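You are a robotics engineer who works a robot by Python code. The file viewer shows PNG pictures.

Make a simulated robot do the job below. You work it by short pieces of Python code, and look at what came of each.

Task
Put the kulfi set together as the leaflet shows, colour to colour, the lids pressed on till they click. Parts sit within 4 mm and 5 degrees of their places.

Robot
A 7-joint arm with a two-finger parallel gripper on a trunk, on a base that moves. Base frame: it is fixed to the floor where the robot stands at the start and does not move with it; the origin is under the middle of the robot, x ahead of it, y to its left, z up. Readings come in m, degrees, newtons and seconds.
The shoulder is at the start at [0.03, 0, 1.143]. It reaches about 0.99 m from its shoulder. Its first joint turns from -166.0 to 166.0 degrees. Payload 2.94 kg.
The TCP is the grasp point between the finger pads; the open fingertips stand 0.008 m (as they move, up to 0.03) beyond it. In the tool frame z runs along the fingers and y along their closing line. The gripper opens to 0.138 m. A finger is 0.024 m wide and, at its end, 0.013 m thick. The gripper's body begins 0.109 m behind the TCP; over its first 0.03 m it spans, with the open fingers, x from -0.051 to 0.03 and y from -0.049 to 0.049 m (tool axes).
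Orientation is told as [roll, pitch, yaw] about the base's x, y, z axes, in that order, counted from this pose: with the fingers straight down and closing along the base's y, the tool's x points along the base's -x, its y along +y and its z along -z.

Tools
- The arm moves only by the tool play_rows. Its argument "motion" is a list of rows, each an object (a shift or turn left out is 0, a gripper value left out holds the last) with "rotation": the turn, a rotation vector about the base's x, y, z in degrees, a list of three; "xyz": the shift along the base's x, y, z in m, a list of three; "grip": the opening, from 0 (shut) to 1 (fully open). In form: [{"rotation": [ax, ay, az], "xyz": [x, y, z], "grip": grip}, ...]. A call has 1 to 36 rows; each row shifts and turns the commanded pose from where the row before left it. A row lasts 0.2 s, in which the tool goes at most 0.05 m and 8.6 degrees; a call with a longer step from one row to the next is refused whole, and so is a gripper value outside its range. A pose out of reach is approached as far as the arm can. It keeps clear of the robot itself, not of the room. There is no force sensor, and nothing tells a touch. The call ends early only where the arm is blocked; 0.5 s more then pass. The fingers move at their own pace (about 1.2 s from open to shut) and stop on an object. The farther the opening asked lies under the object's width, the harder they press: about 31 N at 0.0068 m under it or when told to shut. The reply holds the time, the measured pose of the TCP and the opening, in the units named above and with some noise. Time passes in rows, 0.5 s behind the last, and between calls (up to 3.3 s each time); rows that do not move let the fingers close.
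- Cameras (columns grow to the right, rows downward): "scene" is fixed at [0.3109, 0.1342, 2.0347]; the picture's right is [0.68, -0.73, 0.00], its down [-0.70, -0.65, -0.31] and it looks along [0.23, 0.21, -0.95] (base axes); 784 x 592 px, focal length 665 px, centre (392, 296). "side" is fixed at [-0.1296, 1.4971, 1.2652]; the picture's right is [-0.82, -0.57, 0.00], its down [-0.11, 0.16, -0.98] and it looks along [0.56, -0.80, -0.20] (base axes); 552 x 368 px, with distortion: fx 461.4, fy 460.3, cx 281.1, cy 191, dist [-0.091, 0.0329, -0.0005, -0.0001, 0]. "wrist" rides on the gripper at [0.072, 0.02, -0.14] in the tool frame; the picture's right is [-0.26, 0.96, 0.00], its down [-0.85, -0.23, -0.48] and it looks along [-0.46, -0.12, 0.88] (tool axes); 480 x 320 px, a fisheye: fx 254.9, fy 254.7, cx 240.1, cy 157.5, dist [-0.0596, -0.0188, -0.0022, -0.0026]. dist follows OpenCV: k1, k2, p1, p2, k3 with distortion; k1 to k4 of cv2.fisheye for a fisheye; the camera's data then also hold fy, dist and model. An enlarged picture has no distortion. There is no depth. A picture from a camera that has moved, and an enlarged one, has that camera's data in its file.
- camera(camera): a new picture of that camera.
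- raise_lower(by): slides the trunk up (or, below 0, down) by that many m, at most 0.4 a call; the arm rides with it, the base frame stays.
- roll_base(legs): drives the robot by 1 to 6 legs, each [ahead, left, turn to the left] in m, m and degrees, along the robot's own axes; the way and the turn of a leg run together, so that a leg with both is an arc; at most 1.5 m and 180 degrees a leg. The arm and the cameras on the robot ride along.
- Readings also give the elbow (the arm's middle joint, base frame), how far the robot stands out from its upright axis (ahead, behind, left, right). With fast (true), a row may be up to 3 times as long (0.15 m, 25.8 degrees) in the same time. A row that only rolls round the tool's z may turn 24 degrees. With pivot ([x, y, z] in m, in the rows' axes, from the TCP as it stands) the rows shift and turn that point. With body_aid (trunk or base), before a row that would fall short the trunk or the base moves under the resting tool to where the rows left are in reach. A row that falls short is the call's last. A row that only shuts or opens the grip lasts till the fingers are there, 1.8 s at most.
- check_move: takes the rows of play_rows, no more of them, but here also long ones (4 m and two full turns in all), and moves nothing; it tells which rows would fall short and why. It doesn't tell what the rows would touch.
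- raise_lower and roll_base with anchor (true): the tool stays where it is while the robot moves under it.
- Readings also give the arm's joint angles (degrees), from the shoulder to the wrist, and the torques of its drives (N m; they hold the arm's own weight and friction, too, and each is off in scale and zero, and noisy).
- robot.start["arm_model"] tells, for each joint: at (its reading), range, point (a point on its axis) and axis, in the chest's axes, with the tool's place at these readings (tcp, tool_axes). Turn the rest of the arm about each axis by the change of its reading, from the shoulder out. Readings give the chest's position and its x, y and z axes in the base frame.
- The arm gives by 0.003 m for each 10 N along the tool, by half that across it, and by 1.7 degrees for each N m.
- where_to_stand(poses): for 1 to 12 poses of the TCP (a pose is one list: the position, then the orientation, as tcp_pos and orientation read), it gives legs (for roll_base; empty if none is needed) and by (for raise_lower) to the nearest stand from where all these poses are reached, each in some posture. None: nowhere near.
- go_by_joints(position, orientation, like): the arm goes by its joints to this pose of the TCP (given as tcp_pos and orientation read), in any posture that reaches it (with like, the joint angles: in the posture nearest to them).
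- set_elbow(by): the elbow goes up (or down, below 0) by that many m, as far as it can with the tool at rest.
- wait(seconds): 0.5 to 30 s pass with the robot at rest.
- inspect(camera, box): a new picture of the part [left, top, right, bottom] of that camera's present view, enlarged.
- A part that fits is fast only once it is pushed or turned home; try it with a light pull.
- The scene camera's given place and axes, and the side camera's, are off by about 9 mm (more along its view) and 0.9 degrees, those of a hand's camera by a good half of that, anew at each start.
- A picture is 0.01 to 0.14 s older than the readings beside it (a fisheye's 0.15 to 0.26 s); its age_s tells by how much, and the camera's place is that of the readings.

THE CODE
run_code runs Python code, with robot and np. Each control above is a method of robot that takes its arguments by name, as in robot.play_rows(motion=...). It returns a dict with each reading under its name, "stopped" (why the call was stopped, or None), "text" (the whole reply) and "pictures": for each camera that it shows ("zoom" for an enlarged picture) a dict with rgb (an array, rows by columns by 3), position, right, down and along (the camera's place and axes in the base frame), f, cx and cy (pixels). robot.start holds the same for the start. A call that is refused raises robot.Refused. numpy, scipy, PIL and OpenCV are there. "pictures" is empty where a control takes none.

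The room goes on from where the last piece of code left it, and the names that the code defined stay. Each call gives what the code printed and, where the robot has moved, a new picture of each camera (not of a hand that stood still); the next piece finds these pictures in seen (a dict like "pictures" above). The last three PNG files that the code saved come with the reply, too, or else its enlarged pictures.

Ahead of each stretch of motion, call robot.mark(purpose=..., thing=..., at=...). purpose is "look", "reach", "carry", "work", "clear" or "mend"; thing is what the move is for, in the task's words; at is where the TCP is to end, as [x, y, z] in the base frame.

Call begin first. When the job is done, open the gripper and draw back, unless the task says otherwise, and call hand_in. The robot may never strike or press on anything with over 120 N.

Request:
begin()

```text
The code runs in /workdir/runs/start0.
clock: 0.0
tcp_pos: [0.4651, -0.081, 1.1775]
orientation: [0.0, 0.0, -0.1]
finger_gap: 0.1379
joint angles: [12.7, 9.5, 2.6, 93.0, -0.4, 77.5, -10.1]
joint torques: [-0.59, -15.2, 1.36, -8.4, -0.01, 0.12, 0.21]
elbow: [0.1201, -0.0197, 1.4923]
trunk travel left (down, up): [-0.363, 0.09]
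robot x, y, heading: [0.0004, -0.0013, -0.2]
stands out: [0.516, 0.283, 0.283, 0.283]
chest position: [-0.0004, -0.0003, 1.1431]
chest axes: [[1.0, 0.0, 0.0], [0.0, 1.0, 0.0], [0.0, 0.0, 1.0]]
at 0 s; pictures: scene, wrist, side
```

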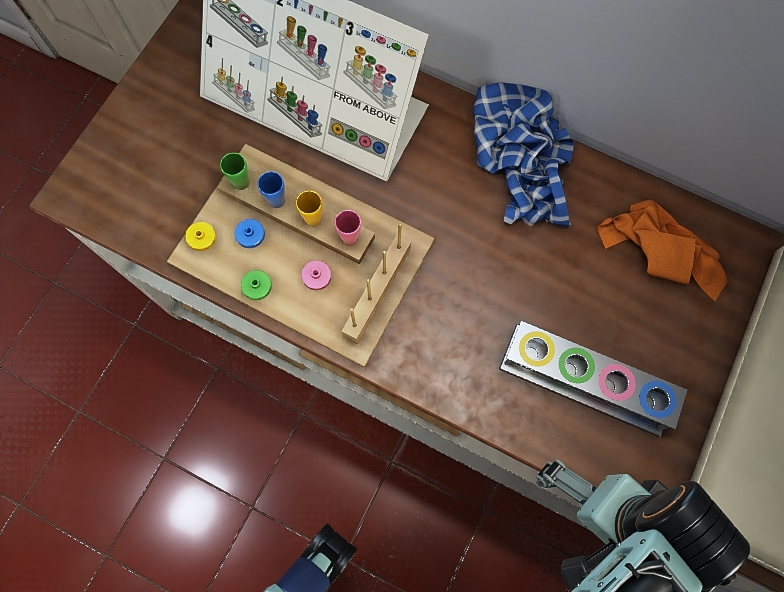

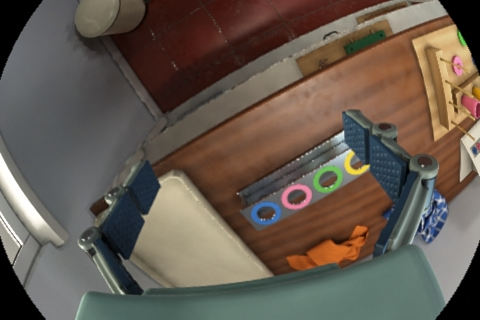

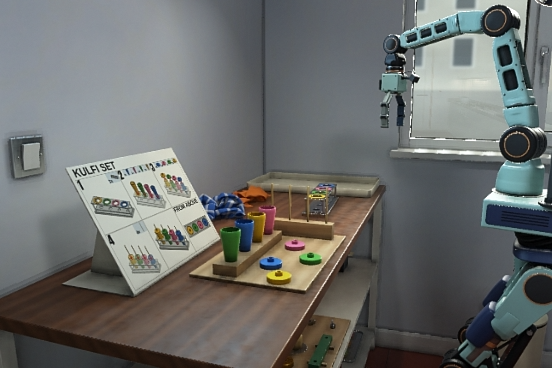

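```python
print(robot.start.keys())
print(robot.start['arm_model'])
from PIL import Image
def sv(p,name):
    Image.fromarray(np.array(p['rgb']).astype('uint8')).save(name)
z=robot.inspect(camera='scene',box=[190,0,440,190]); print(z['text']); 
sv(z['pictures']['zoom'],'a.png')
z=robot.inspect(camera='side',box=[55,150,235,305]); sv(z['pictures']['zoom'],'b.png')
print({k:v for k,v in z['pictures']['zoom'].items() if k!='rgb'})
z=robot.inspect(camera='scene',box=[160,135,440,370]); sv(z['pictures']['zoom'],'c.png')
```

```text
dict_keys(['stopped', 'text', 'clock', 'tcp_pos', 'orientation', 'finger_gap', 'joint angles', 'joint torques', 'elbow', 'trunk travel left (down, up)', 'robot x, y, heading', 'stands out', 'chest position', 'chest axes', 'pictures', 'arm_model'])
{'at': [12.74, 9.49, 2.61, 93.01, -0.44, 77.51, -10.06], 'range': [[-164.0, 164.0], [-84.0, 118.0], [-147.0, 147.0], [2.0, 147.0], [-164.0, 164.0], [-115.0, 115.0], [-172.0, 172.0]], 'point': [[0.03, 0.0, -0.14], [0.03, 0.0, 0.0], [0.0474, -0.0039, 0.1065], [0.1211, -0.019, 0.3494], [0.2361, -0.0397, 0.3586], [0.4648, -0.0803, 0.3071], [0.4648, -0.0803, 0.2371]], 'axis': [[0.0, 0.0, -1.0], [0.2205, 0.9754, 0.0], [0.1609, -0.0364, 0.9863], [0.1764, 0.9843, 0.0075], [0.9613, -0.1707, -0.2163], [0.1748, 0.9846, 0.0], [0.0, 0.0, -1.0]], 'slides': [False, False, False, False, False, False, False], 'tcp': [0.4648, -0.0803, 0.0351], 'tool_axes': [[-1.0, 0.0001, 0.0], [0.0001, 1.0, 0.0], [0.0, 0.0, -1.0]]}
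3.12 times; it has an f, cx and cy of its own
{'position': array([-0.1296,  1.4971,  1.2652]), 'right': array([-0.8206, -0.5716,  0.    ]), 'down': array([-0.1141,  0.1638, -0.9799]), 'along': array([ 0.5601, -0.804 , -0.1996]), 'f': 1078.5, 'cx': 601.1, 'cy': 97.9, 'age_s': 0.035}
at 0 s; pictures: a.png, b.png, c.png
```

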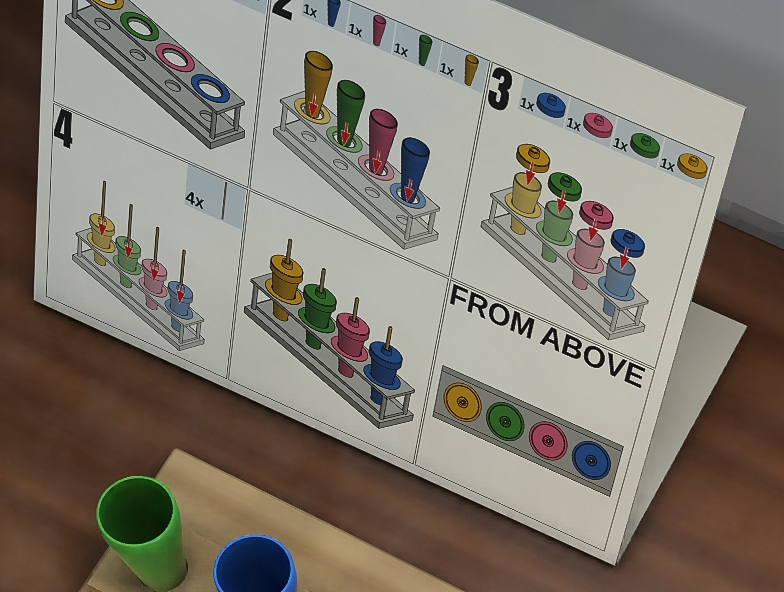

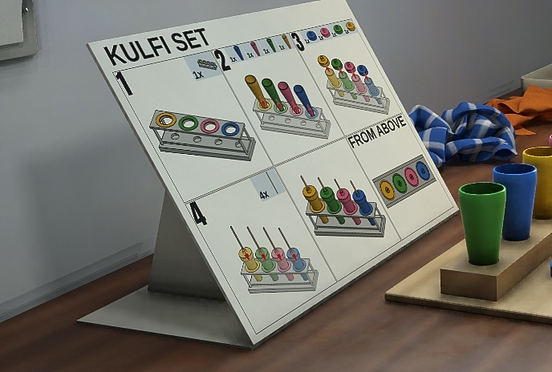

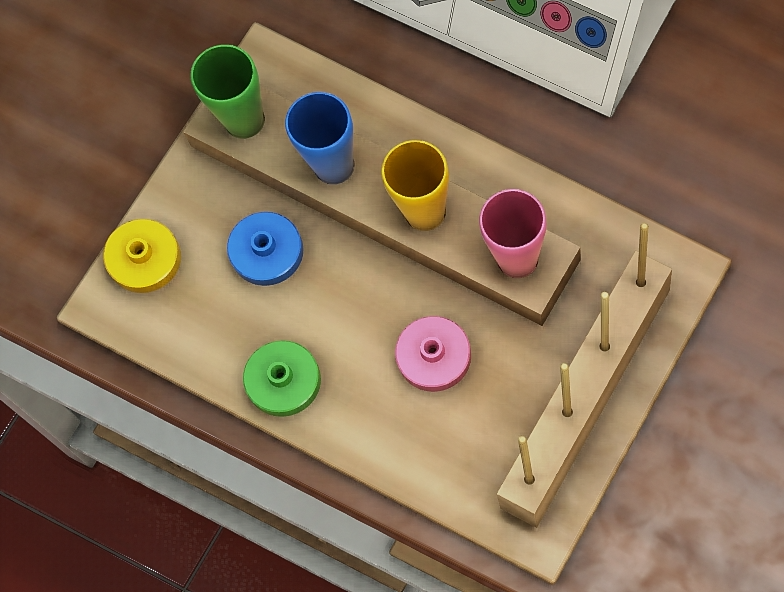

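```python
Z={}
def zoom(cam,box,name):
    z=robot.inspect(camera=cam,box=box)['pictures']['zoom']; Z[name]=z; sv(z,name+'.png'); 
    print(name,z['rgb'].shape,{k:v for k,v in z.items() if k!='rgb'}); return z
zoom('scene',[490,300,700,450],'sc_rack')
zoom('side',[195,180,355,300],'si_parts')
zoom('side',[265,165,357,226],'si_rack')
```

```text
sc_rack (592, 784, 3) {'position': array([0.3109, 0.1342, 2.0347]), 'right': array([ 0.6814, -0.7319,  0.    ]), 'down': array([-0.6962, -0.6482, -0.3085]), 'along': array([ 0.2258,  0.2102, -0.9512]), 'f': 2483.5, 'cx': -365.9, 'cy': 1.1, 'age_s': 0.046}
si_parts (372, 552, 3) {'position': array([-0.1296,  1.4971,  1.2652]), 'right': array([-0.8206, -0.5716,  0.    ]), 'down': array([-0.1141,  0.1638, -0.9799]), 'along': array([ 0.5601, -0.804 , -0.1996]), 'f': 1417.2, 'cx': 294.9, 'cy': 33.8, 'age_s': 0.035}
si_rack (372, 552, 3) {'position': array([-0.1296,  1.4971,  1.2652]), 'right': array([-0.8206, -0.5716,  0.    ]), 'down': array([-0.1141,  0.1638, -0.9799]), 'along': array([ 0.5601, -0.804 , -0.1996]), 'f': 2760.7, 'cx': 96.3, 'cy': 158.8, 'age_s': 0.035}
at 0 s; pictures: sc_rack.png, si_parts.png, si_rack.png
```

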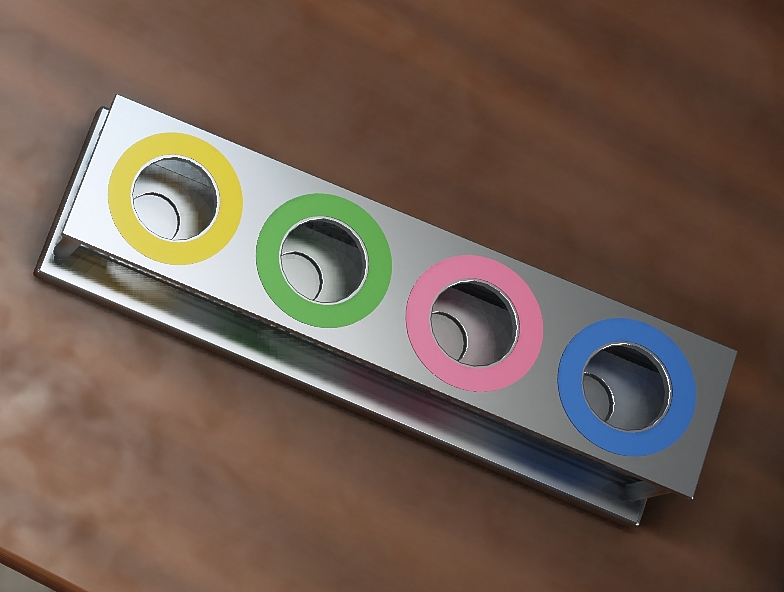

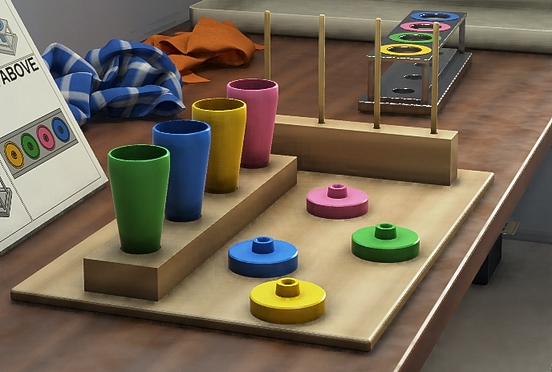

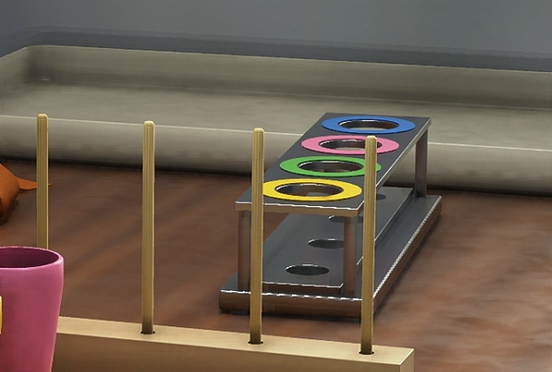

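```python
zoom('scene',[205,135,385,265],'sc_moulds')
zoom('scene',[175,205,345,325],'sc_lids')
zoom('scene',[300,215,460,350],'sc_sticks')
```

```text
sc_moulds (592, 784, 3) {'position': array([0.3109, 0.1342, 2.0347]), 'right': array([ 0.6814, -0.7319,  0.    ]), 'down': array([-0.6962, -0.6482, -0.3085]), 'along': array([ 0.2258,  0.2102, -0.9512]), 'f': 2897.4, 'cx': 814.5, 'cy': 714.1, 'age_s': 0.046}
sc_lids (592, 784, 3) {'position': array([0.3109, 0.1342, 2.0347]), 'right': array([ 0.6814, -0.7319,  0.    ]), 'down': array([-0.6962, -0.6482, -0.3085]), 'along': array([ 0.2258,  0.2102, -0.9512]), 'f': 3067.8, 'cx': 1000.8, 'cy': 439.0, 'age_s': 0.046}
sc_sticks (592, 784, 3) {'position': array([0.3109, 0.1342, 2.0347]), 'right': array([ 0.6814, -0.7319,  0.    ]), 'down': array([-0.6962, -0.6482, -0.3085]), 'along': array([ 0.2258,  0.2102, -0.9512]), 'f': 2917.1, 'cx': 444.6, 'cy': 355.2, 'age_s': 0.046}
at 0 s; pictures: sc_moulds.png, sc_lids.png, sc_sticks.png
```

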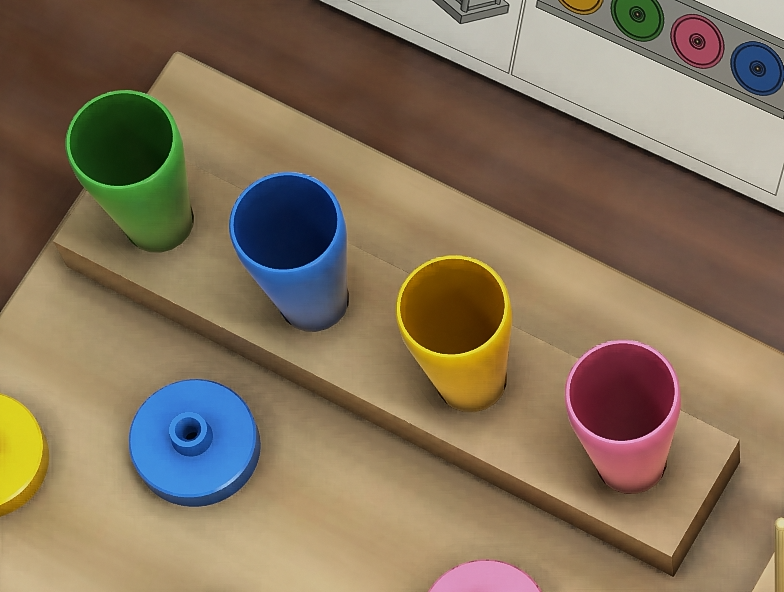

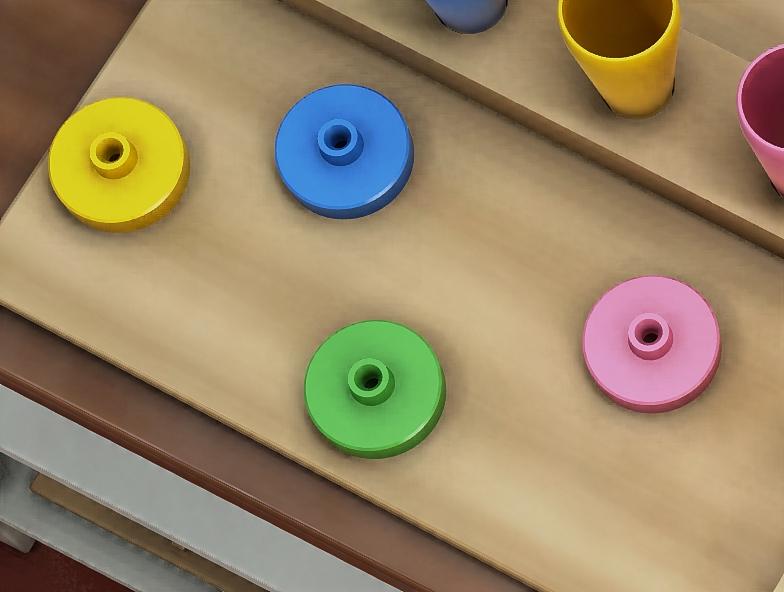

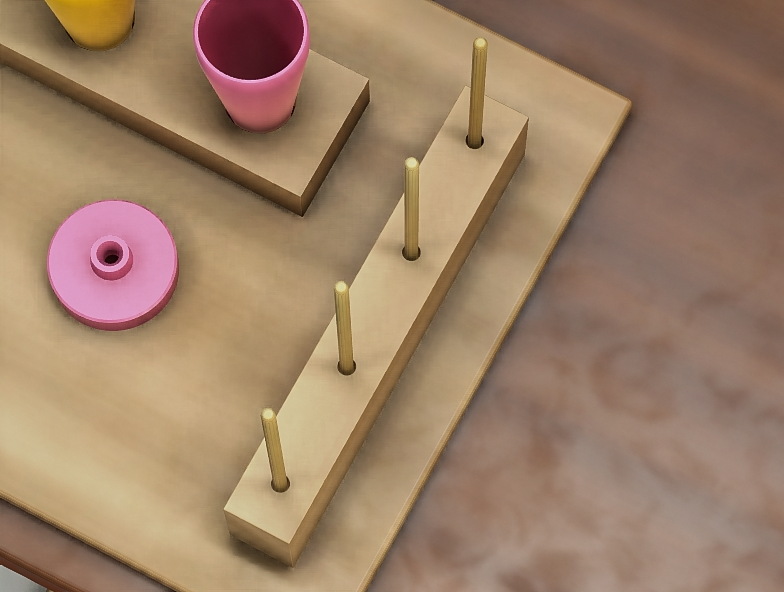

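```python
zoom('side',[205,200,305,280],'si_moulds')
zoom('side',[245,230,337,291],'si_lids')
zoom('side',[255,178,350,246],'si_sticks')
```

```text
si_moulds (372, 552, 3) {'position': array([-0.1296,  1.4971,  1.2652]), 'right': array([-0.8206, -0.5716,  0.    ]), 'down': array([-0.1141,  0.1638, -0.9799]), 'along': array([ 0.5601, -0.804 , -0.1996]), 'f': 2128.2, 'cx': 397.1, 'cy': -41.8, 'age_s': 0.035}
si_lids (372, 552, 3) {'position': array([-0.1296,  1.4971,  1.2652]), 'right': array([-0.8206, -0.5716,  0.    ]), 'down': array([-0.1141,  0.1638, -0.9799]), 'along': array([ 0.5601, -0.804 , -0.1996]), 'f': 2753.0, 'cx': 216.3, 'cy': -231.6, 'age_s': 0.035}
si_sticks (372, 552, 3) {'position': array([-0.1296,  1.4971,  1.2652]), 'right': array([-0.8206, -0.5716,  0.    ]), 'down': array([-0.1141,  0.1638, -0.9799]), 'along': array([ 0.5601, -0.804 , -0.1996]), 'f': 2511.4, 'cx': 158.7, 'cy': 71.1, 'age_s': 0.035}
at 0 s; pictures: si_moulds.png, si_lids.png, si_sticks.png
```

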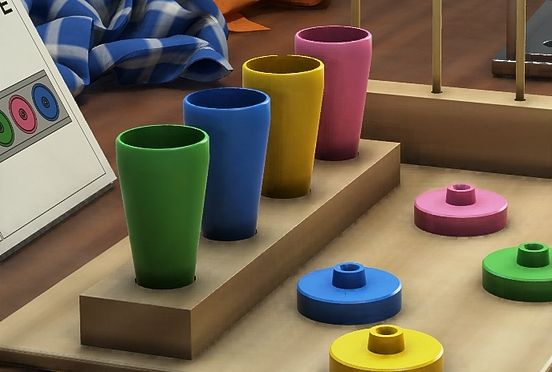

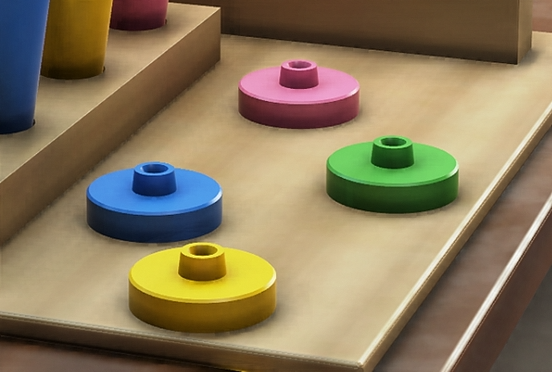

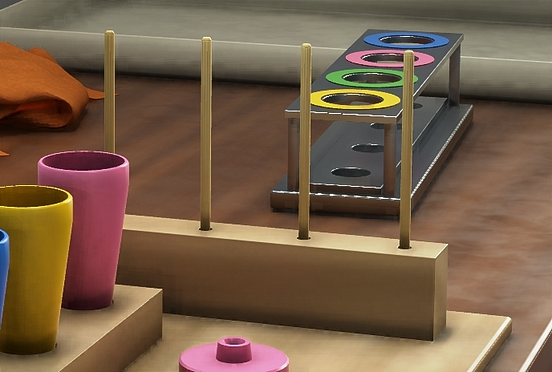

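```python
def ray(z,u,v):
    d=np.array(z['along'])+np.array(z['right'])*(u-z['cx'])/z['f']+np.array(z['down'])*(v-z['cy'])/z['f']
    return np.array(z['position']),d/np.linalg.norm(d)
def tri(rs):
    A=np.zeros((3,3));b=np.zeros(3)
    for o,d in rs:
        M=np.eye(3)-np.outer(d,d);A+=M;b+=M@o
    p=np.linalg.solve(A,b)
    return p,[np.linalg.norm(np.cross(p-o,d)) for o,d in rs]
def proj(z,p):
    q=np.array(p)-z['position']; w=q@z['along']
    return np.array([z['cx']+z['f']*(q@z['right'])/w, z['cy']+z['f']*(q@z['down'])/w])
obs={
'm_green':[('sc_moulds',121,139),('si_moulds',162.5,137.5)],
'm_blue':[('sc_moulds',286.5,222),('si_moulds',227,98.5)],
'm_yellow':[('sc_moulds',453.5,306),('si_moulds',283,64)],
'm_pink':[('sc_moulds',623,392),('si_moulds',333,34.5)],
'l_yellow':[('sc_lids',110.5,150),('si_lids',202,250)],
'l_blue':[('sc_lids',338,137),('si_lids',154,168)],
'l_green':[('sc_lids',369.5,376),('si_lids',392.5,142)],
'l_pink':[('sc_lids',649,332),('si_lids',299,65)],
's0':[('sc_sticks',480.5,43),('si_sticks',109.5,31.5)],
's1':[('sc_sticks',412,162),('si_sticks',207,38)],
's2':[('sc_sticks',341.5,286),('si_sticks',306.5,44)],
's3':[('sc_sticks',268,413),('si_sticks',409,51)],
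'h1':[('sc_sticks',411.5,253),('si_sticks',205.5,229)],
'h2':[('sc_sticks',347,367),('si_sticks',304,238)],
'h3':[('sc_sticks',280.5,484),('si_sticks',404.5,247.5)],
'r_yellow':[('sc_rack',175.5,198),('si_rack',312,190)],
'r_green':[('sc_rack',324,260),('si_rack',332,166.5)],
'r_pink':[('sc_rack',474.5,323),('si_rack',350.5,145)],
'r_blue':[('sc_rack',627,387),('si_rack',368,125)],
'tray_c':[('sc_sticks',632,101),],
'blk_c':[('sc_sticks',302,196),('si_sticks',162,289)],
'blk_cb':[('sc_sticks',303,216),('si_sticks',162,339)],
'sblk_c':[('sc_sticks',291,543),('si_sticks',447.5,244)],
'sblk_d':[('sc_sticks',224.5,510),('si_sticks',435,258)],
}
P0={}
for k,o in obs.items():
    if len(o)<2: continue
    p,e=tri([ray(Z[n],u,v) for n,u,v in o]); P0[k]=p; print(k,p.round(4),np.round(e,4))
zoom('wrist',[225,120,385,240],'wr_rack')
zoom('wrist',[380,15,480,135],'wr_tray')
zoom('side',[350,20,460,140],'si_grip')
```

```text
m_green [0.5444 0.7417 0.9739] [0.007 0.007]
m_blue [0.5652 0.6657 0.973 ] [0.0063 0.0063]
m_yellow [0.5858 0.5903 0.9723] [0.0054 0.0054]
m_pink [0.6062 0.5149 0.9711] [0.0047 0.0047]
l_yellow [0.4207 0.7273 0.8961] [0.0067 0.0067]
l_blue [0.4873 0.665  0.8954] [0.0064 0.0064]
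l_green [0.4264 0.5829 0.8942] [0.0056 0.0056]
l_pink [0.515  0.5159 0.8932] [0.0051 0.0051]
s0 [0.6489 0.4312 1.0195] [0.0036 0.0036]
s1 [0.5958 0.4172 1.0194] [0.0037 0.0037]
s2 [0.5427 0.403  1.0195] [0.0032 0.0032]
s3 [0.4894 0.3891 1.0193] [0.0029 0.0029]
h1 [0.5956 0.419  0.9158] [0.0041 0.0041]
h2 [0.5425 0.4049 0.9158] [0.0039 0.0039]
h3 [0.4894 0.3909 0.9156] [0.0036 0.0036]
r_yellow [0.6709 0.1322 0.9261] [0.0028 0.0028]
r_green [0.6954 0.065  0.9256] [0.0019 0.0019]
r_pink [ 0.7198 -0.0022  0.9249] [0.0011 0.0011]
r_blue [ 0.7441 -0.0694  0.9244] [0.0003 0.0003]
blk_c [0.5869 0.4738 0.8977] [0.005 0.005]
blk_cb [0.5866 0.4749 0.8712] [0.0055 0.0055]
sblk_c [0.4749 0.3712 0.9153] [0.0036 0.0036]
sblk_d [0.4666 0.3998 0.9156] [0.0035 0.0035]
wr_rack (480, 480, 3) {'position': array([ 0.3928, -0.0589,  1.3176]), 'right': array([ 2.619e-01,  9.650e-01, -9.000e-04]), 'down': array([ 0.8495, -0.2301,  0.4749]), 'along': array([ 0.4582, -0.1251, -0.88  ]), 'f': 632.8, 'cx': 39.1, 'cy': 168.8, 'age_s': 0.182}
wr_tray (480, 480, 3) {'position': array([ 0.3928, -0.0589,  1.3176]), 'right': array([ 2.619e-01,  9.650e-01, -9.000e-04]), 'down': array([ 0.8495, -0.2301,  0.4749]), 'along': array([ 0.4582, -0.1251, -0.88  ]), 'f': 234.9, 'cx': -24.1, 'cy': 503.7, 'age_s': 0.182}
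si_grip (372, 552, 3) {'position': array([-0.1296,  1.4971,  1.2652]), 'right': array([-0.8206, -0.5716,  0.    ]), 'down': array([-0.1141,  0.1638, -0.9799]), 'along': array([ 0.5601, -0.804 , -0.1996]), 'f': 1381.9, 'cx': -102.1, 'cy': 525.7, 'age_s': 0.035}
at 0 s; pictures: wr_rack.png, wr_tray.png, si_grip.png
```

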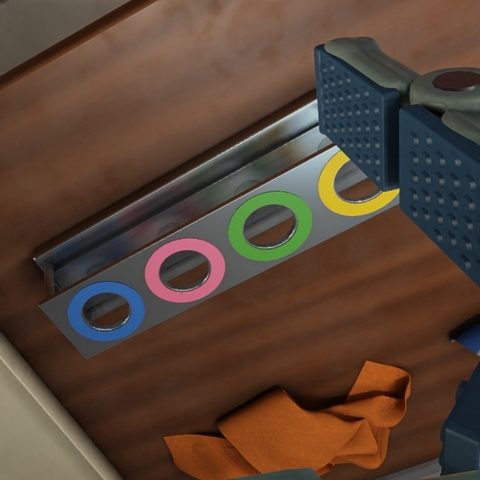

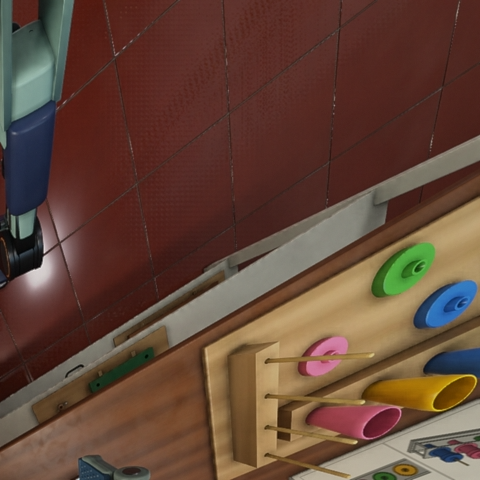

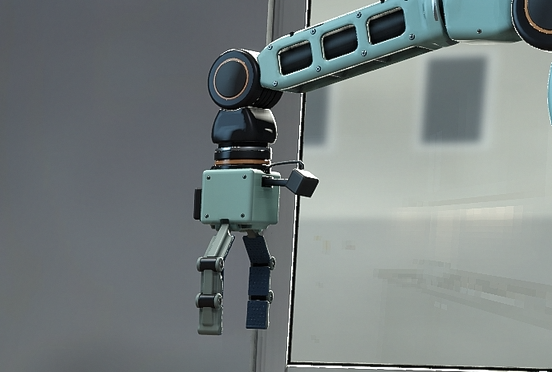

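```python
zoom('wrist',[325,100,425,200],'wr_fR')
zoom('wrist',[85,150,185,260],'wr_fL')
zoom('scene',[520,440,650,538],'sc_grip')
```

```text
wr_fR (480, 480, 3) {'position': array([ 0.3928, -0.0589,  1.3176]), 'right': array([ 2.619e-01,  9.650e-01, -9.000e-04]), 'down': array([ 0.8495, -0.2301,  0.4749]), 'along': array([ 0.4582, -0.1251, -0.88  ]), 'f': 764.9, 'cx': -267.0, 'cy': 271.5, 'age_s': 0.182}
wr_fL (480, 480, 3) {'position': array([ 0.3928, -0.0589,  1.3176]), 'right': array([ 2.619e-01,  9.650e-01, -9.000e-04]), 'down': array([ 0.8495, -0.2301,  0.4749]), 'along': array([ 0.4582, -0.1251, -0.88  ]), 'f': 835.5, 'cx': 663.7, 'cy': 34.9, 'age_s': 0.182}
sc_grip (592, 784, 3) {'position': array([0.3109, 0.1342, 2.0347]), 'right': array([ 0.6814, -0.7319,  0.    ]), 'down': array([-0.6962, -0.6482, -0.3085]), 'along': array([ 0.2258,  0.2102, -0.9512]), 'f': 4011.8, 'cx': -771.9, 'cy': -867.9, 'age_s': 0.046}
at 0 s; pictures: wr_fR.png, wr_fL.png, sc_grip.png
```

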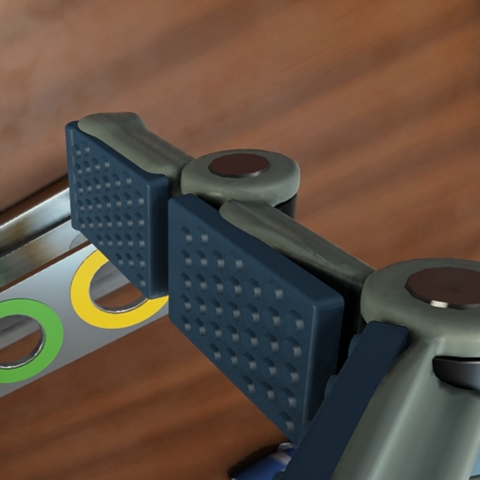

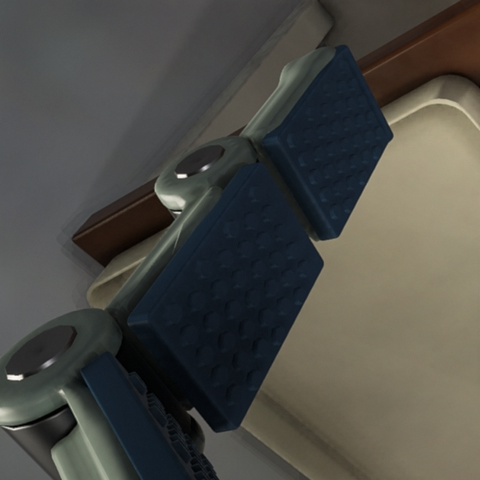

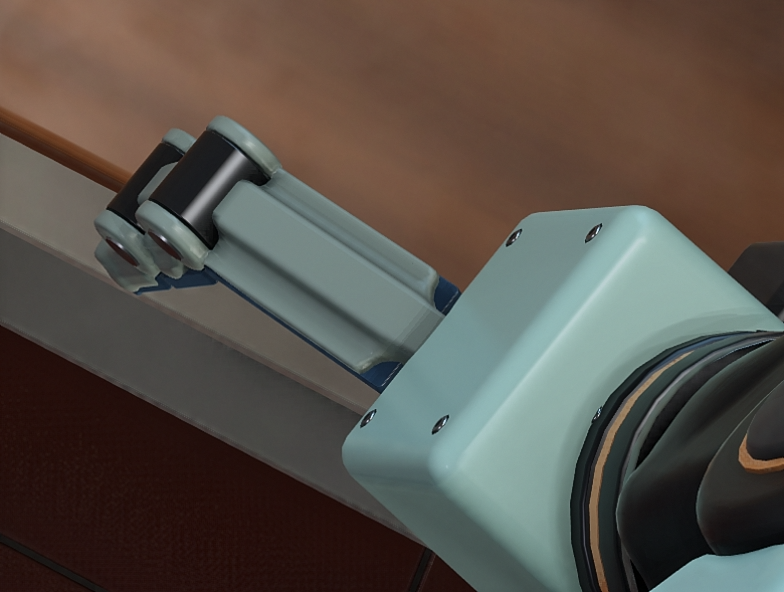

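```python
zoom('wrist',[335,100,400,170],'wr_fR2')
zoom('wrist',[100,152,170,222],'wr_fL2')
zoom('side',[355,72,447,133],'si_grip2')
for n in ['wr_fR2','wr_fL2','si_grip2']:
    im=Image.fromarray(Z[n]['rgb']); im=im.resize((im.width*2,im.height*2),Image.LANCZOS)
    a=np.array(im).astype(float); a=255*(a/255)**0.7; Image.fromarray(a.astype('uint8')).save(n+'.png')
```

```text
wr_fR2 (480, 480, 3) {'position': array([ 0.3928, -0.0589,  1.3176]), 'right': array([ 2.619e-01,  9.650e-01, -9.000e-04]), 'down': array([ 0.8495, -0.2301,  0.4749]), 'along': array([ 0.4582, -0.1251, -0.88  ]), 'f': 1260.1, 'cx': -497.2, 'cy': 378.5, 'age_s': 0.182}
wr_fL2 (480, 480, 3) {'position': array([ 0.3928, -0.0589,  1.3176]), 'right': array([ 2.619e-01,  9.650e-01, -9.000e-04]), 'down': array([ 0.8495, -0.2301,  0.4749]), 'along': array([ 0.4582, -0.1251, -0.88  ]), 'f': 1310.5, 'cx': 851.8, 'cy': 59.8, 'age_s': 0.182}
si_grip2 (372, 552, 3) {'position': array([-0.1296,  1.4971,  1.2652]), 'right': array([-0.8206, -0.5716,  0.    ]), 'down': array([-0.1141,  0.1638, -0.9799]), 'along': array([ 0.5601, -0.804 , -0.1996]), 'f': 2692.8, 'cx': -433.0, 'cy': 710.1, 'age_s': 0.035}
at 0 s; pictures: wr_fR2.png, wr_fL2.png, si_grip2.png
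```

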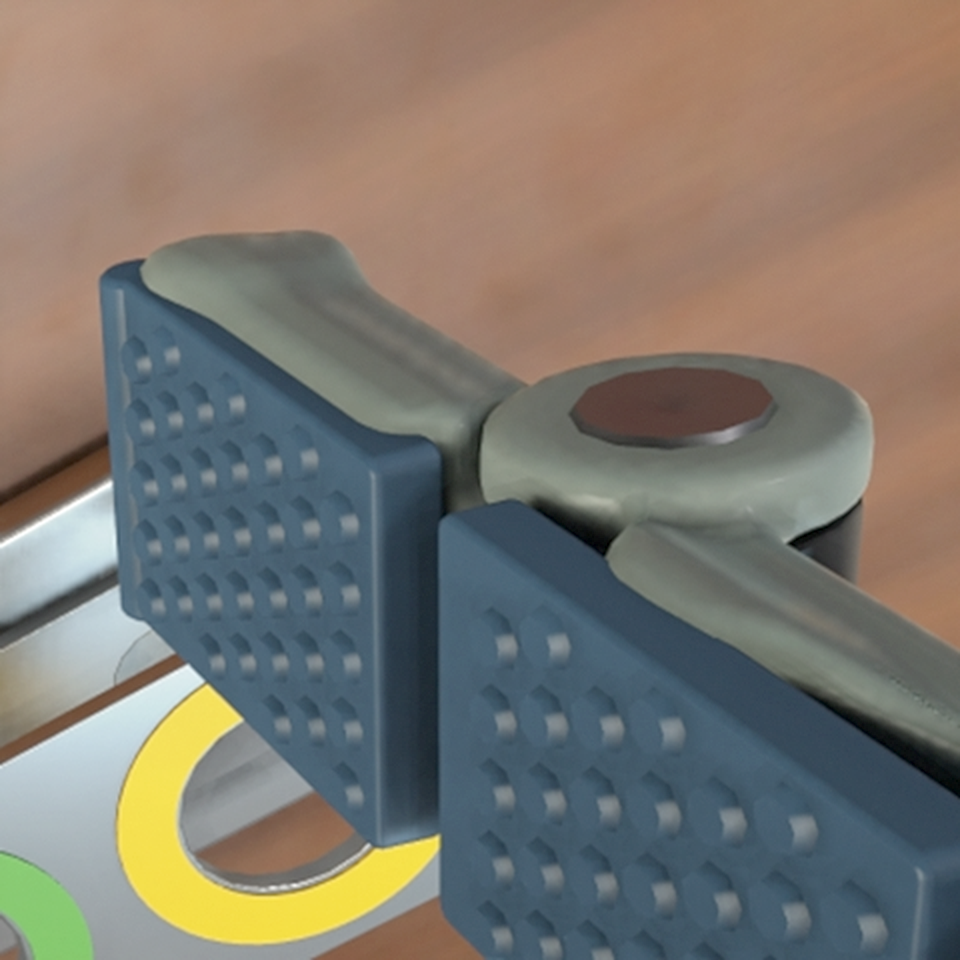

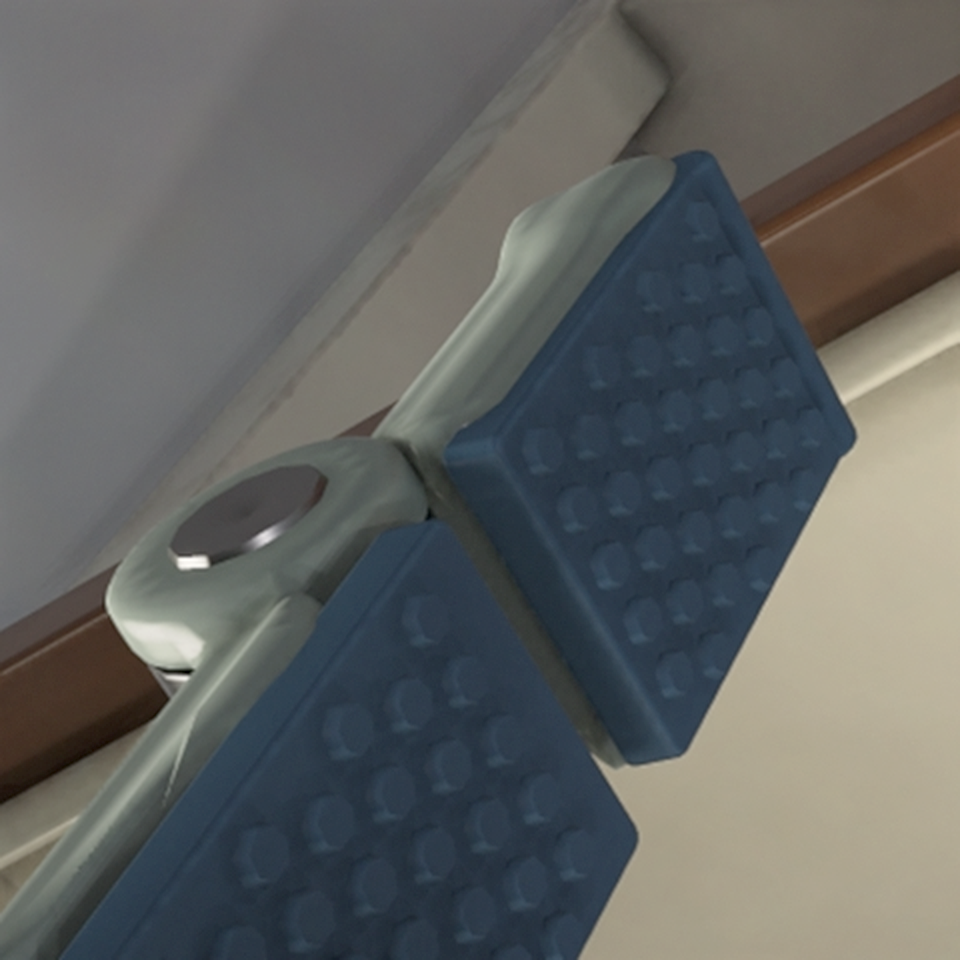

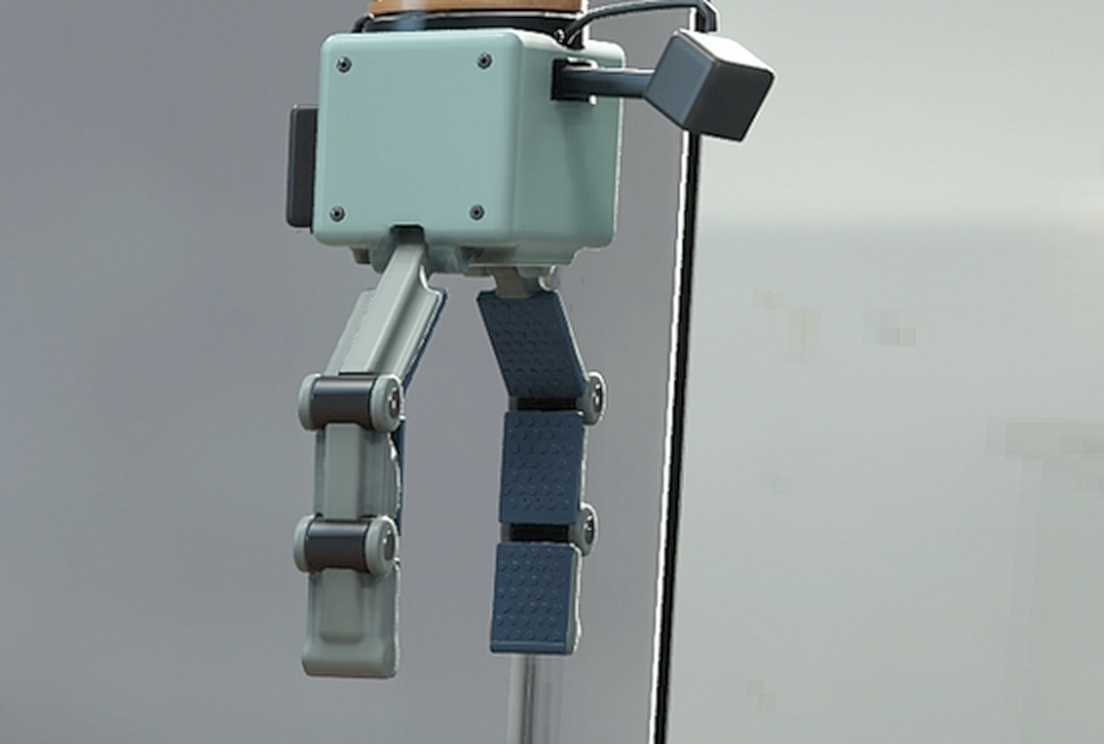

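```python
for i in range(4):
    r=robot.camera(camera='wrist'); p=r['pictures']['wrist']
    print({k:v for k,v in r.items() if k not in('pictures',)}); print({k:v for k,v in p.items() if k!='rgb'})
print({k:v for k,v in robot.start['pictures']['wrist'].items() if k!='rgb'})
# table edge
sc=robot.start['pictures']['scene']
def onz(z,u,v,h):
    o,d=ray(z,u,v); return o+d*(h-o[2])/d[2]
for uv in [(30,207),(300,345),(540,477),(500,368),(663,433),(167,262),(366,365),(433,238),(388,179),(201,96),(695,480)]:
    print(uv,onz(sc,*uv,0.865).round(3))
poses=[[0.544,0.742,1.0,0,0,-75],[0.544,0.742,1.12,0,0,-75],[0.744,-0.069,1.0,0,0,-70],[0.744,-0.069,1.16,0,0,-70],[0.42,0.727,0.9,0,0,-75],[0.426,0.583,0.9,0,0,-75],[0.489,0.389,1.04,0,0,-75]]
print(robot.where_to_stand(poses=poses)['text'])
```

```text
{'stopped': None, 'text': 'taken', 'taken': ''}
{'position': array([ 0.3928, -0.0589,  1.3176]), 'right': array([ 2.619e-01,  9.650e-01, -9.000e-04]), 'down': array([ 0.8495, -0.2301,  0.4749]), 'along': array([ 0.4582, -0.1251, -0.88  ]), 'f': 254.9, 'cx': 240.1, 'cy': 157.5, 'fy': 254.7, 'dist': array([-0.0596, -0.0188, -0.0022, -0.0026]), 'model': 'fisheye', 'age_s': 0.182}
{'stopped': None, 'text': 'taken', 'taken': ''}
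{'position': array([ 0.3928, -0.0589,  1.3176]), 'right': array([ 2.619e-01,  9.650e-01, -9.000e-04]), 'down': array([ 0.8495, -0.2301,  0.4749]), 'along': array([ 0.4582, -0.1251, -0.88  ]), 'f': 254.9, 'cx': 240.1, 'cy': 157.5, 'fy': 254.7, 'dist': array([-0.0596, -0.0188, -0.0022, -0.0026]), 'model': 'fisheye', 'age_s': 0.182}
{'stopped': None, 'text': 'taken', 'taken': ''}
{'position': array([ 0.3928, -0.0589,  1.3176]), 'right': array([ 2.619e-01,  9.650e-01, -9.000e-04]), 'down': array([ 0.8495, -0.2301,  0.4749]), 'along': array([ 0.4582, -0.1251, -0.88  ]), 'f': 254.9, 'cx': 240.1, 'cy': 157.5, 'fy': 254.7, 'dist': array([-0.0596, -0.0188, -0.0022, -0.0026]), 'model': 'fisheye', 'age_s': 0.182}
{'stopped': None, 'text': 'taken', 'taken': ''}
{'position': array([ 0.3928, -0.0589,  1.3176]), 'right': array([ 2.619e-01,  9.650e-01, -9.000e-04]), 'down': array([ 0.8495, -0.2301,  0.4749]), 'along': array([ 0.4582, -0.1251, -0.88  ]), 'f': 254.9, 'cx': 240.1, 'cy': 157.5, 'fy': 254.7, 'dist': array([-0.0596, -0.0188, -0.0022, -0.0026]), 'model': 'fisheye', 'age_s': 0.182}
{'position': array([ 0.3928, -0.0589,  1.3176]), 'right': array([ 2.619e-01,  9.650e-01, -9.000e-04]), 'down': array([ 0.8495, -0.2301,  0.4749]), 'along': array([ 0.4582, -0.1251, -0.88  ]), 'f': 254.9, 'cx': 240.1, 'cy': 157.5, 'fy': 254.7, 'dist': array([-0.0596, -0.0188, -0.0022, -0.0026]), 'model': 'fisheye', 'age_s': 0.182}
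(30, 207) [0.244 1.028 0.865]
(300, 345) [0.407 0.451 0.865]
(540, 477) [ 0.523 -0.012  0.865]
(500, 368) [0.621 0.159 0.865]
(663, 433) [ 0.726 -0.121  0.865]
(167, 262) [0.35  0.748 0.865]
(366, 365) [0.462 0.338 0.865]
(433, 238) [0.727 0.415 0.865]
(388, 179) [0.76  0.563 0.865]
(201, 96) [0.637 0.973 0.865]
(695, 480) [ 0.699 -0.207  0.865]
legs: None
by: None
at 0 s; pictures: scene, wrist, side
```

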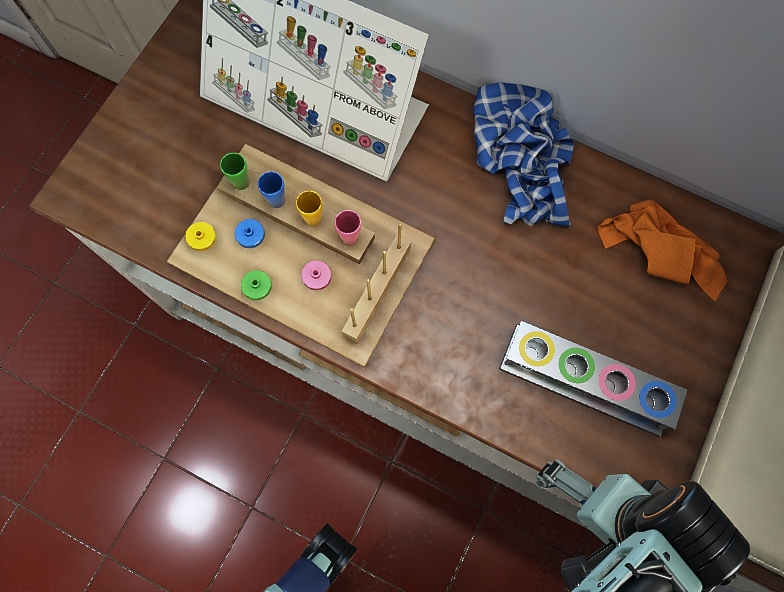

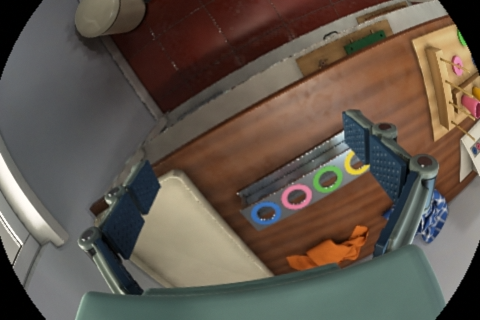

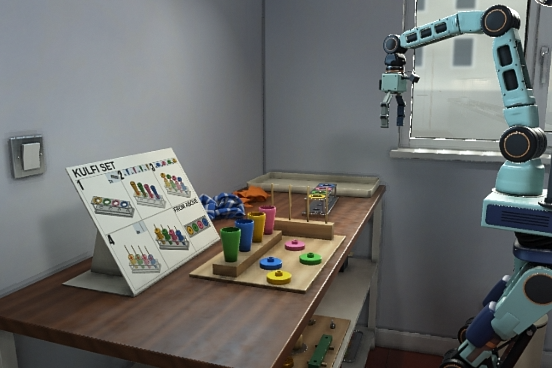

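```python
for poses in [
 [[0.544,0.742,0.99,0,0,-75],[0.744,-0.069,0.99,0,0,-70]],
 [[0.544,0.742,0.99,0,0,-75],[0.744,-0.069,0.99,0,0,-70],[0.42,0.727,0.9,0,0,-75]],
 [[0.544,0.742,1.08,0,0,-75],[0.744,-0.069,1.1,0,0,-70]],
 [[0.544,0.742,0.99,0,0,-75],[0.671,0.132,0.99,0,0,-70]],
 [[0.544,0.742,0.99,0,0,-75]],[[0.744,-0.069,0.99,0,0,-70]],[[0.744,-0.069,1.16,0,0,-70]],
 ]:
    print(poses,robot.where_to_stand(poses=poses)['text'].replace('\n',' '))
for uv in [(335,528),(355,548),(330,580),(308,550)]:
    print(onz(sc,*uv,0.1).round(3))
zoom('side',[400,130,552,368],'si_base')
zoom('scene',[60,220,560,592],'sc_base')
```

```text
[[0.544, 0.742, 0.99, 0, 0, -75], [0.744, -0.069, 0.99, 0, 0, -70]] legs: [[0.15, 0.225, 0.0]] by: 0.0
[[0.544, 0.742, 0.99, 0, 0, -75], [0.744, -0.069, 0.99, 0, 0, -70], [0.42, 0.727, 0.9, 0, 0, -75]] legs: [[0.15, 0.225, 0.0]] by: 0.0
[[0.544, 0.742, 1.08, 0, 0, -75], [0.744, -0.069, 1.1, 0, 0, -70]] legs: [[0.15, 0.225, 0.0]] by: 0.0
[[0.544, 0.742, 0.99, 0, 0, -75], [0.671, 0.132, 0.99, 0, 0, -70]] legs: [[0.15, 0.225, 0.0]] by: 0.0
[[0.544, 0.742, 0.99, 0, 0, -75]] legs: [[0.075, 0.45, 0.0]] by: 0.0
[[0.744, -0.069, 0.99, 0, 0, -70]] legs: [[0.15, -0.075, 0.0]] by: 0.0
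[[0.744, -0.069, 1.16, 0, 0, -70]] legs: [[0.225, -0.075, 0.0]] by: 0.0
[0.173 0.22  0.1  ]
[0.174 0.144 0.1  ]
[0.07  0.137 0.1  ]
[0.083 0.234 0.1  ]
si_base (372, 552, 3) {'position': array([-0.1296,  1.4971,  1.2652]), 'right': array([-0.8206, -0.5716,  0.    ]), 'down': array([-0.1141,  0.1638, -0.9799]), 'along': array([ 0.5601, -0.804 , -0.1996]), 'f': 693.1, 'cx': 106.8, 'cy': 94.5, 'age_s': 0.035}
sc_base (592, 784, 3) {'position': array([0.3109, 0.1342, 2.0347]), 'right': array([ 0.6814, -0.7319,  0.    ]), 'down': array([-0.6962, -0.6482, -0.3085]), 'along': array([ 0.2258,  0.2102, -0.9512]), 'f': 1043.1, 'cx': 520.6, 'cy': 127.9, 'age_s': 0.046}
at 0 s; pictures: scene, wrist, side, si_base.png, sc_base.png
```

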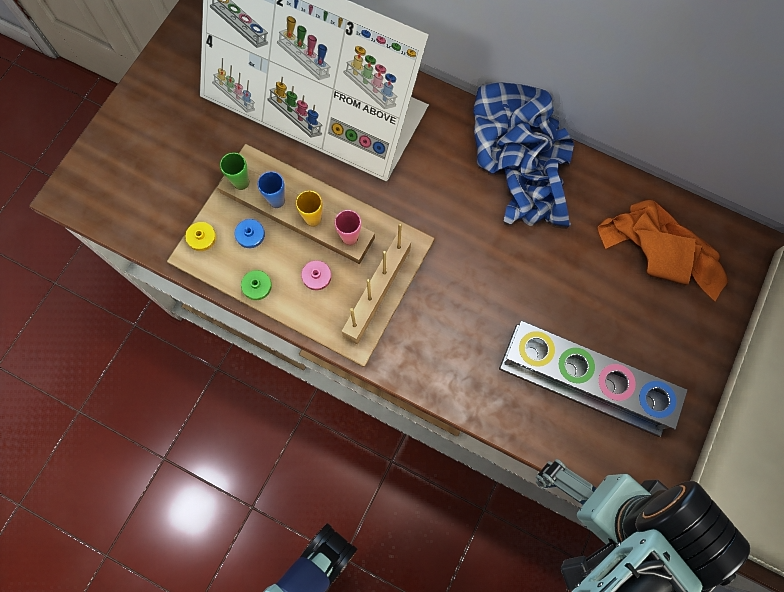

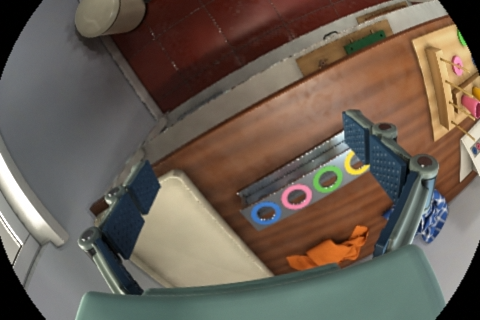

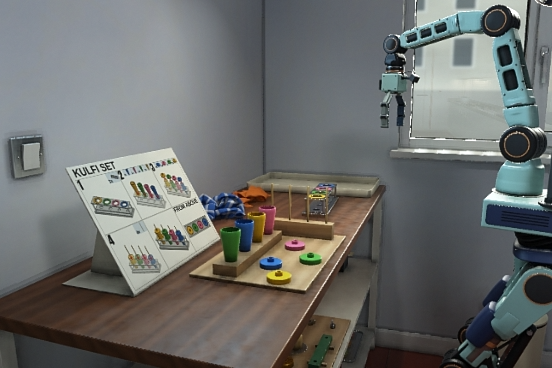

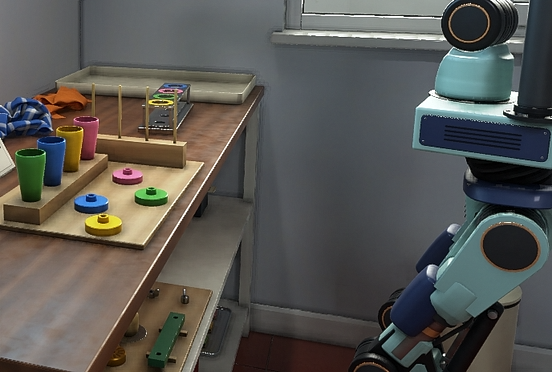

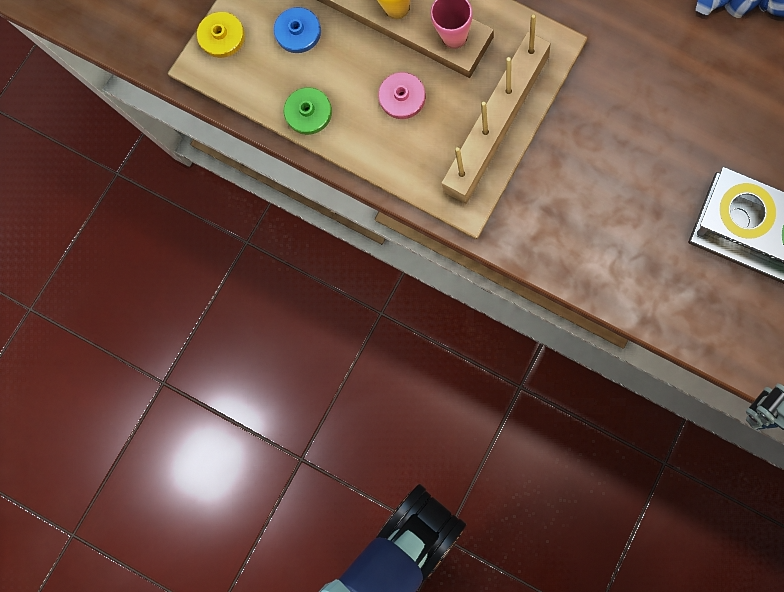

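```python
print(tri([ray(Z['sc_base'],440,505),ray(Z['si_base'],352,365)]))
from scipy.optimize import least_squares
from scipy.spatial.transform import Rotation as Rot
R0=np.diag([-1.,1,-1])
def Rtool(o): return Rot.from_euler('xyz',o,degrees=True).as_matrix()@R0
def camR(z): 
    M=np.array([z['right'],z['down'],z['along']]).T
    u,s,vt=np.linalg.svd(M); return u@vt
w=robot.start['pictures']['wrist']
Rt=Rtool(robot.start['orientation'])
print(Rt.T@(w['position']-np.array(robot.start['tcp_pos'])), Rt.T@camR(w))
# nominal wrist camera in the tool frame
def cam_in_tool(pos,tilt):
    a=np.arctan2(pos[1],pos[0]); e=np.array([np.cos(a),np.sin(a),0])
    along=-e*np.sin(tilt)+np.array([0,0,1])*np.cos(tilt); right=np.array([-np.sin(a),np.cos(a),0]); down=np.cross(along,right)
    return np.array([right,down,along]).T
print(cam_in_tool([0.072,0.0195],np.radians(28.36)))
```

```text
(array([0.1895556 , 0.1812993 , 0.45143314]), [np.float64(0.004486565496506111), np.float64(0.0044865654965060816)])
[ 0.07233846  0.02197378 -0.1401    ] [[-2.60218059e-01 -8.49819117e-01 -4.58360153e-01]
 [ 9.65549483e-01 -2.28600344e-01 -1.24322477e-01]
 [ 8.70329242e-04 -4.74920362e-01  8.80028347e-01]]
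[[-0.26141548 -0.8493803  -0.45849216]
 [ 0.96522637 -0.2300405  -0.12417496]
 [ 0.         -0.47500998  0.87998041]]
at 0 s; pictures: none, as the robot has not moved
```

```python
import pickle
VIEW={}   # view id -> readings
def rec(r,vid):
    VIEW[vid]={k:v for k,v in r.items() if k not in('pictures','text')}
    print(vid,r['stopped'],'tcp',r['tcp_pos'],r['orientation'],'gap',r['finger_gap'],'q',r['joint angles'],'chest',r['chest position'],'t',r['clock'])
rec(robot.start,'v0')
for n in Z: Z[n]['vid']='v0'; Z[n]['cam']={'sc':'scene','si':'side','wr':'wrist'}[n[:2]]
robot.mark(purpose='reach',thing='pink mould',at=[0.618,0.242,1.18])
th=np.radians(15); al=Rot.from_euler('z',-th/2).apply([0.148,0.200,0])/np.sinc(th/2/np.pi)
r=robot.roll_base(legs=[[float(al[0]),float(al[1]),15.0]]); print(r['text'])
r=robot.raise_lower(by=0.075,anchor=True); print(r['text'])
rec(r,'v1')
```

```text
v0 None tcp [0.4651, -0.081, 1.1775] [0.0, 0.0, -0.1] gap 0.1379 q [12.7, 9.5, 2.6, 93.0, -0.4, 77.5, -10.1] chest [-0.0004, -0.0003, 1.1431] t 0.0
clock: 2.1
tcp_pos: [0.6219, 0.2443, 1.1785]
orientation: [-0.3, 0.1, 15.0]
finger_gap: 0.1379
joint angles: [12.7, 9.5, 2.6, 92.9, -0.6, 77.6, -9.9]
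joint torques: [-0.07, -15.6, 1.0, -8.45, 0.0, 0.15, 0.14]
elbow: [0.2731, 0.2133, 1.4899]
trunk travel left (down, up): [-0.363, 0.09]
robot x, y, heading: [0.1487, 0.2011, 14.7]
stands out: [0.517, 0.283, 0.283, 0.283]
chest position: [0.1515, 0.2022, 1.1426]
chest axes: [[0.9664, 0.2569, -0.0006], [-0.2569, 0.9664, -0.0004], [0.0005, 0.0005, 1.0]]
clock: 3.8
tcp_pos: [0.6197, 0.2417, 1.1783]
orientation: [0.0, 0.0, 15.0]
finger_gap: 0.1379
joint angles: [12.2, 12.1, 2.1, 102.0, -0.5, 65.9, -10.0]
joint torques: [-0.5, -16.34, 1.47, -8.4, -0.02, 0.24, 0.19]
elbow: [0.2875, 0.2155, 1.5624]
trunk travel left (down, up): [-0.438, 0.015]
robot x, y, heading: [0.1494, 0.2017, 14.4]
stands out: [0.516, 0.283, 0.283, 0.283]
chest position: [0.1509, 0.2008, 1.2159]
chest axes: [[0.9666, 0.2563, 0.0], [-0.2563, 0.9666, 0.0], [0.0, 0.0, 1.0]]
v1 None tcp [0.6197, 0.2417, 1.1783] [0.0, 0.0, 15.0] gap 0.1379 q [12.2, 12.1, 2.1, 102.0, -0.5, 65.9, -10.0] chest [0.1509, 0.2008, 1.2159] t 3.8
at 4 s; pictures: scene, wrist, side
```

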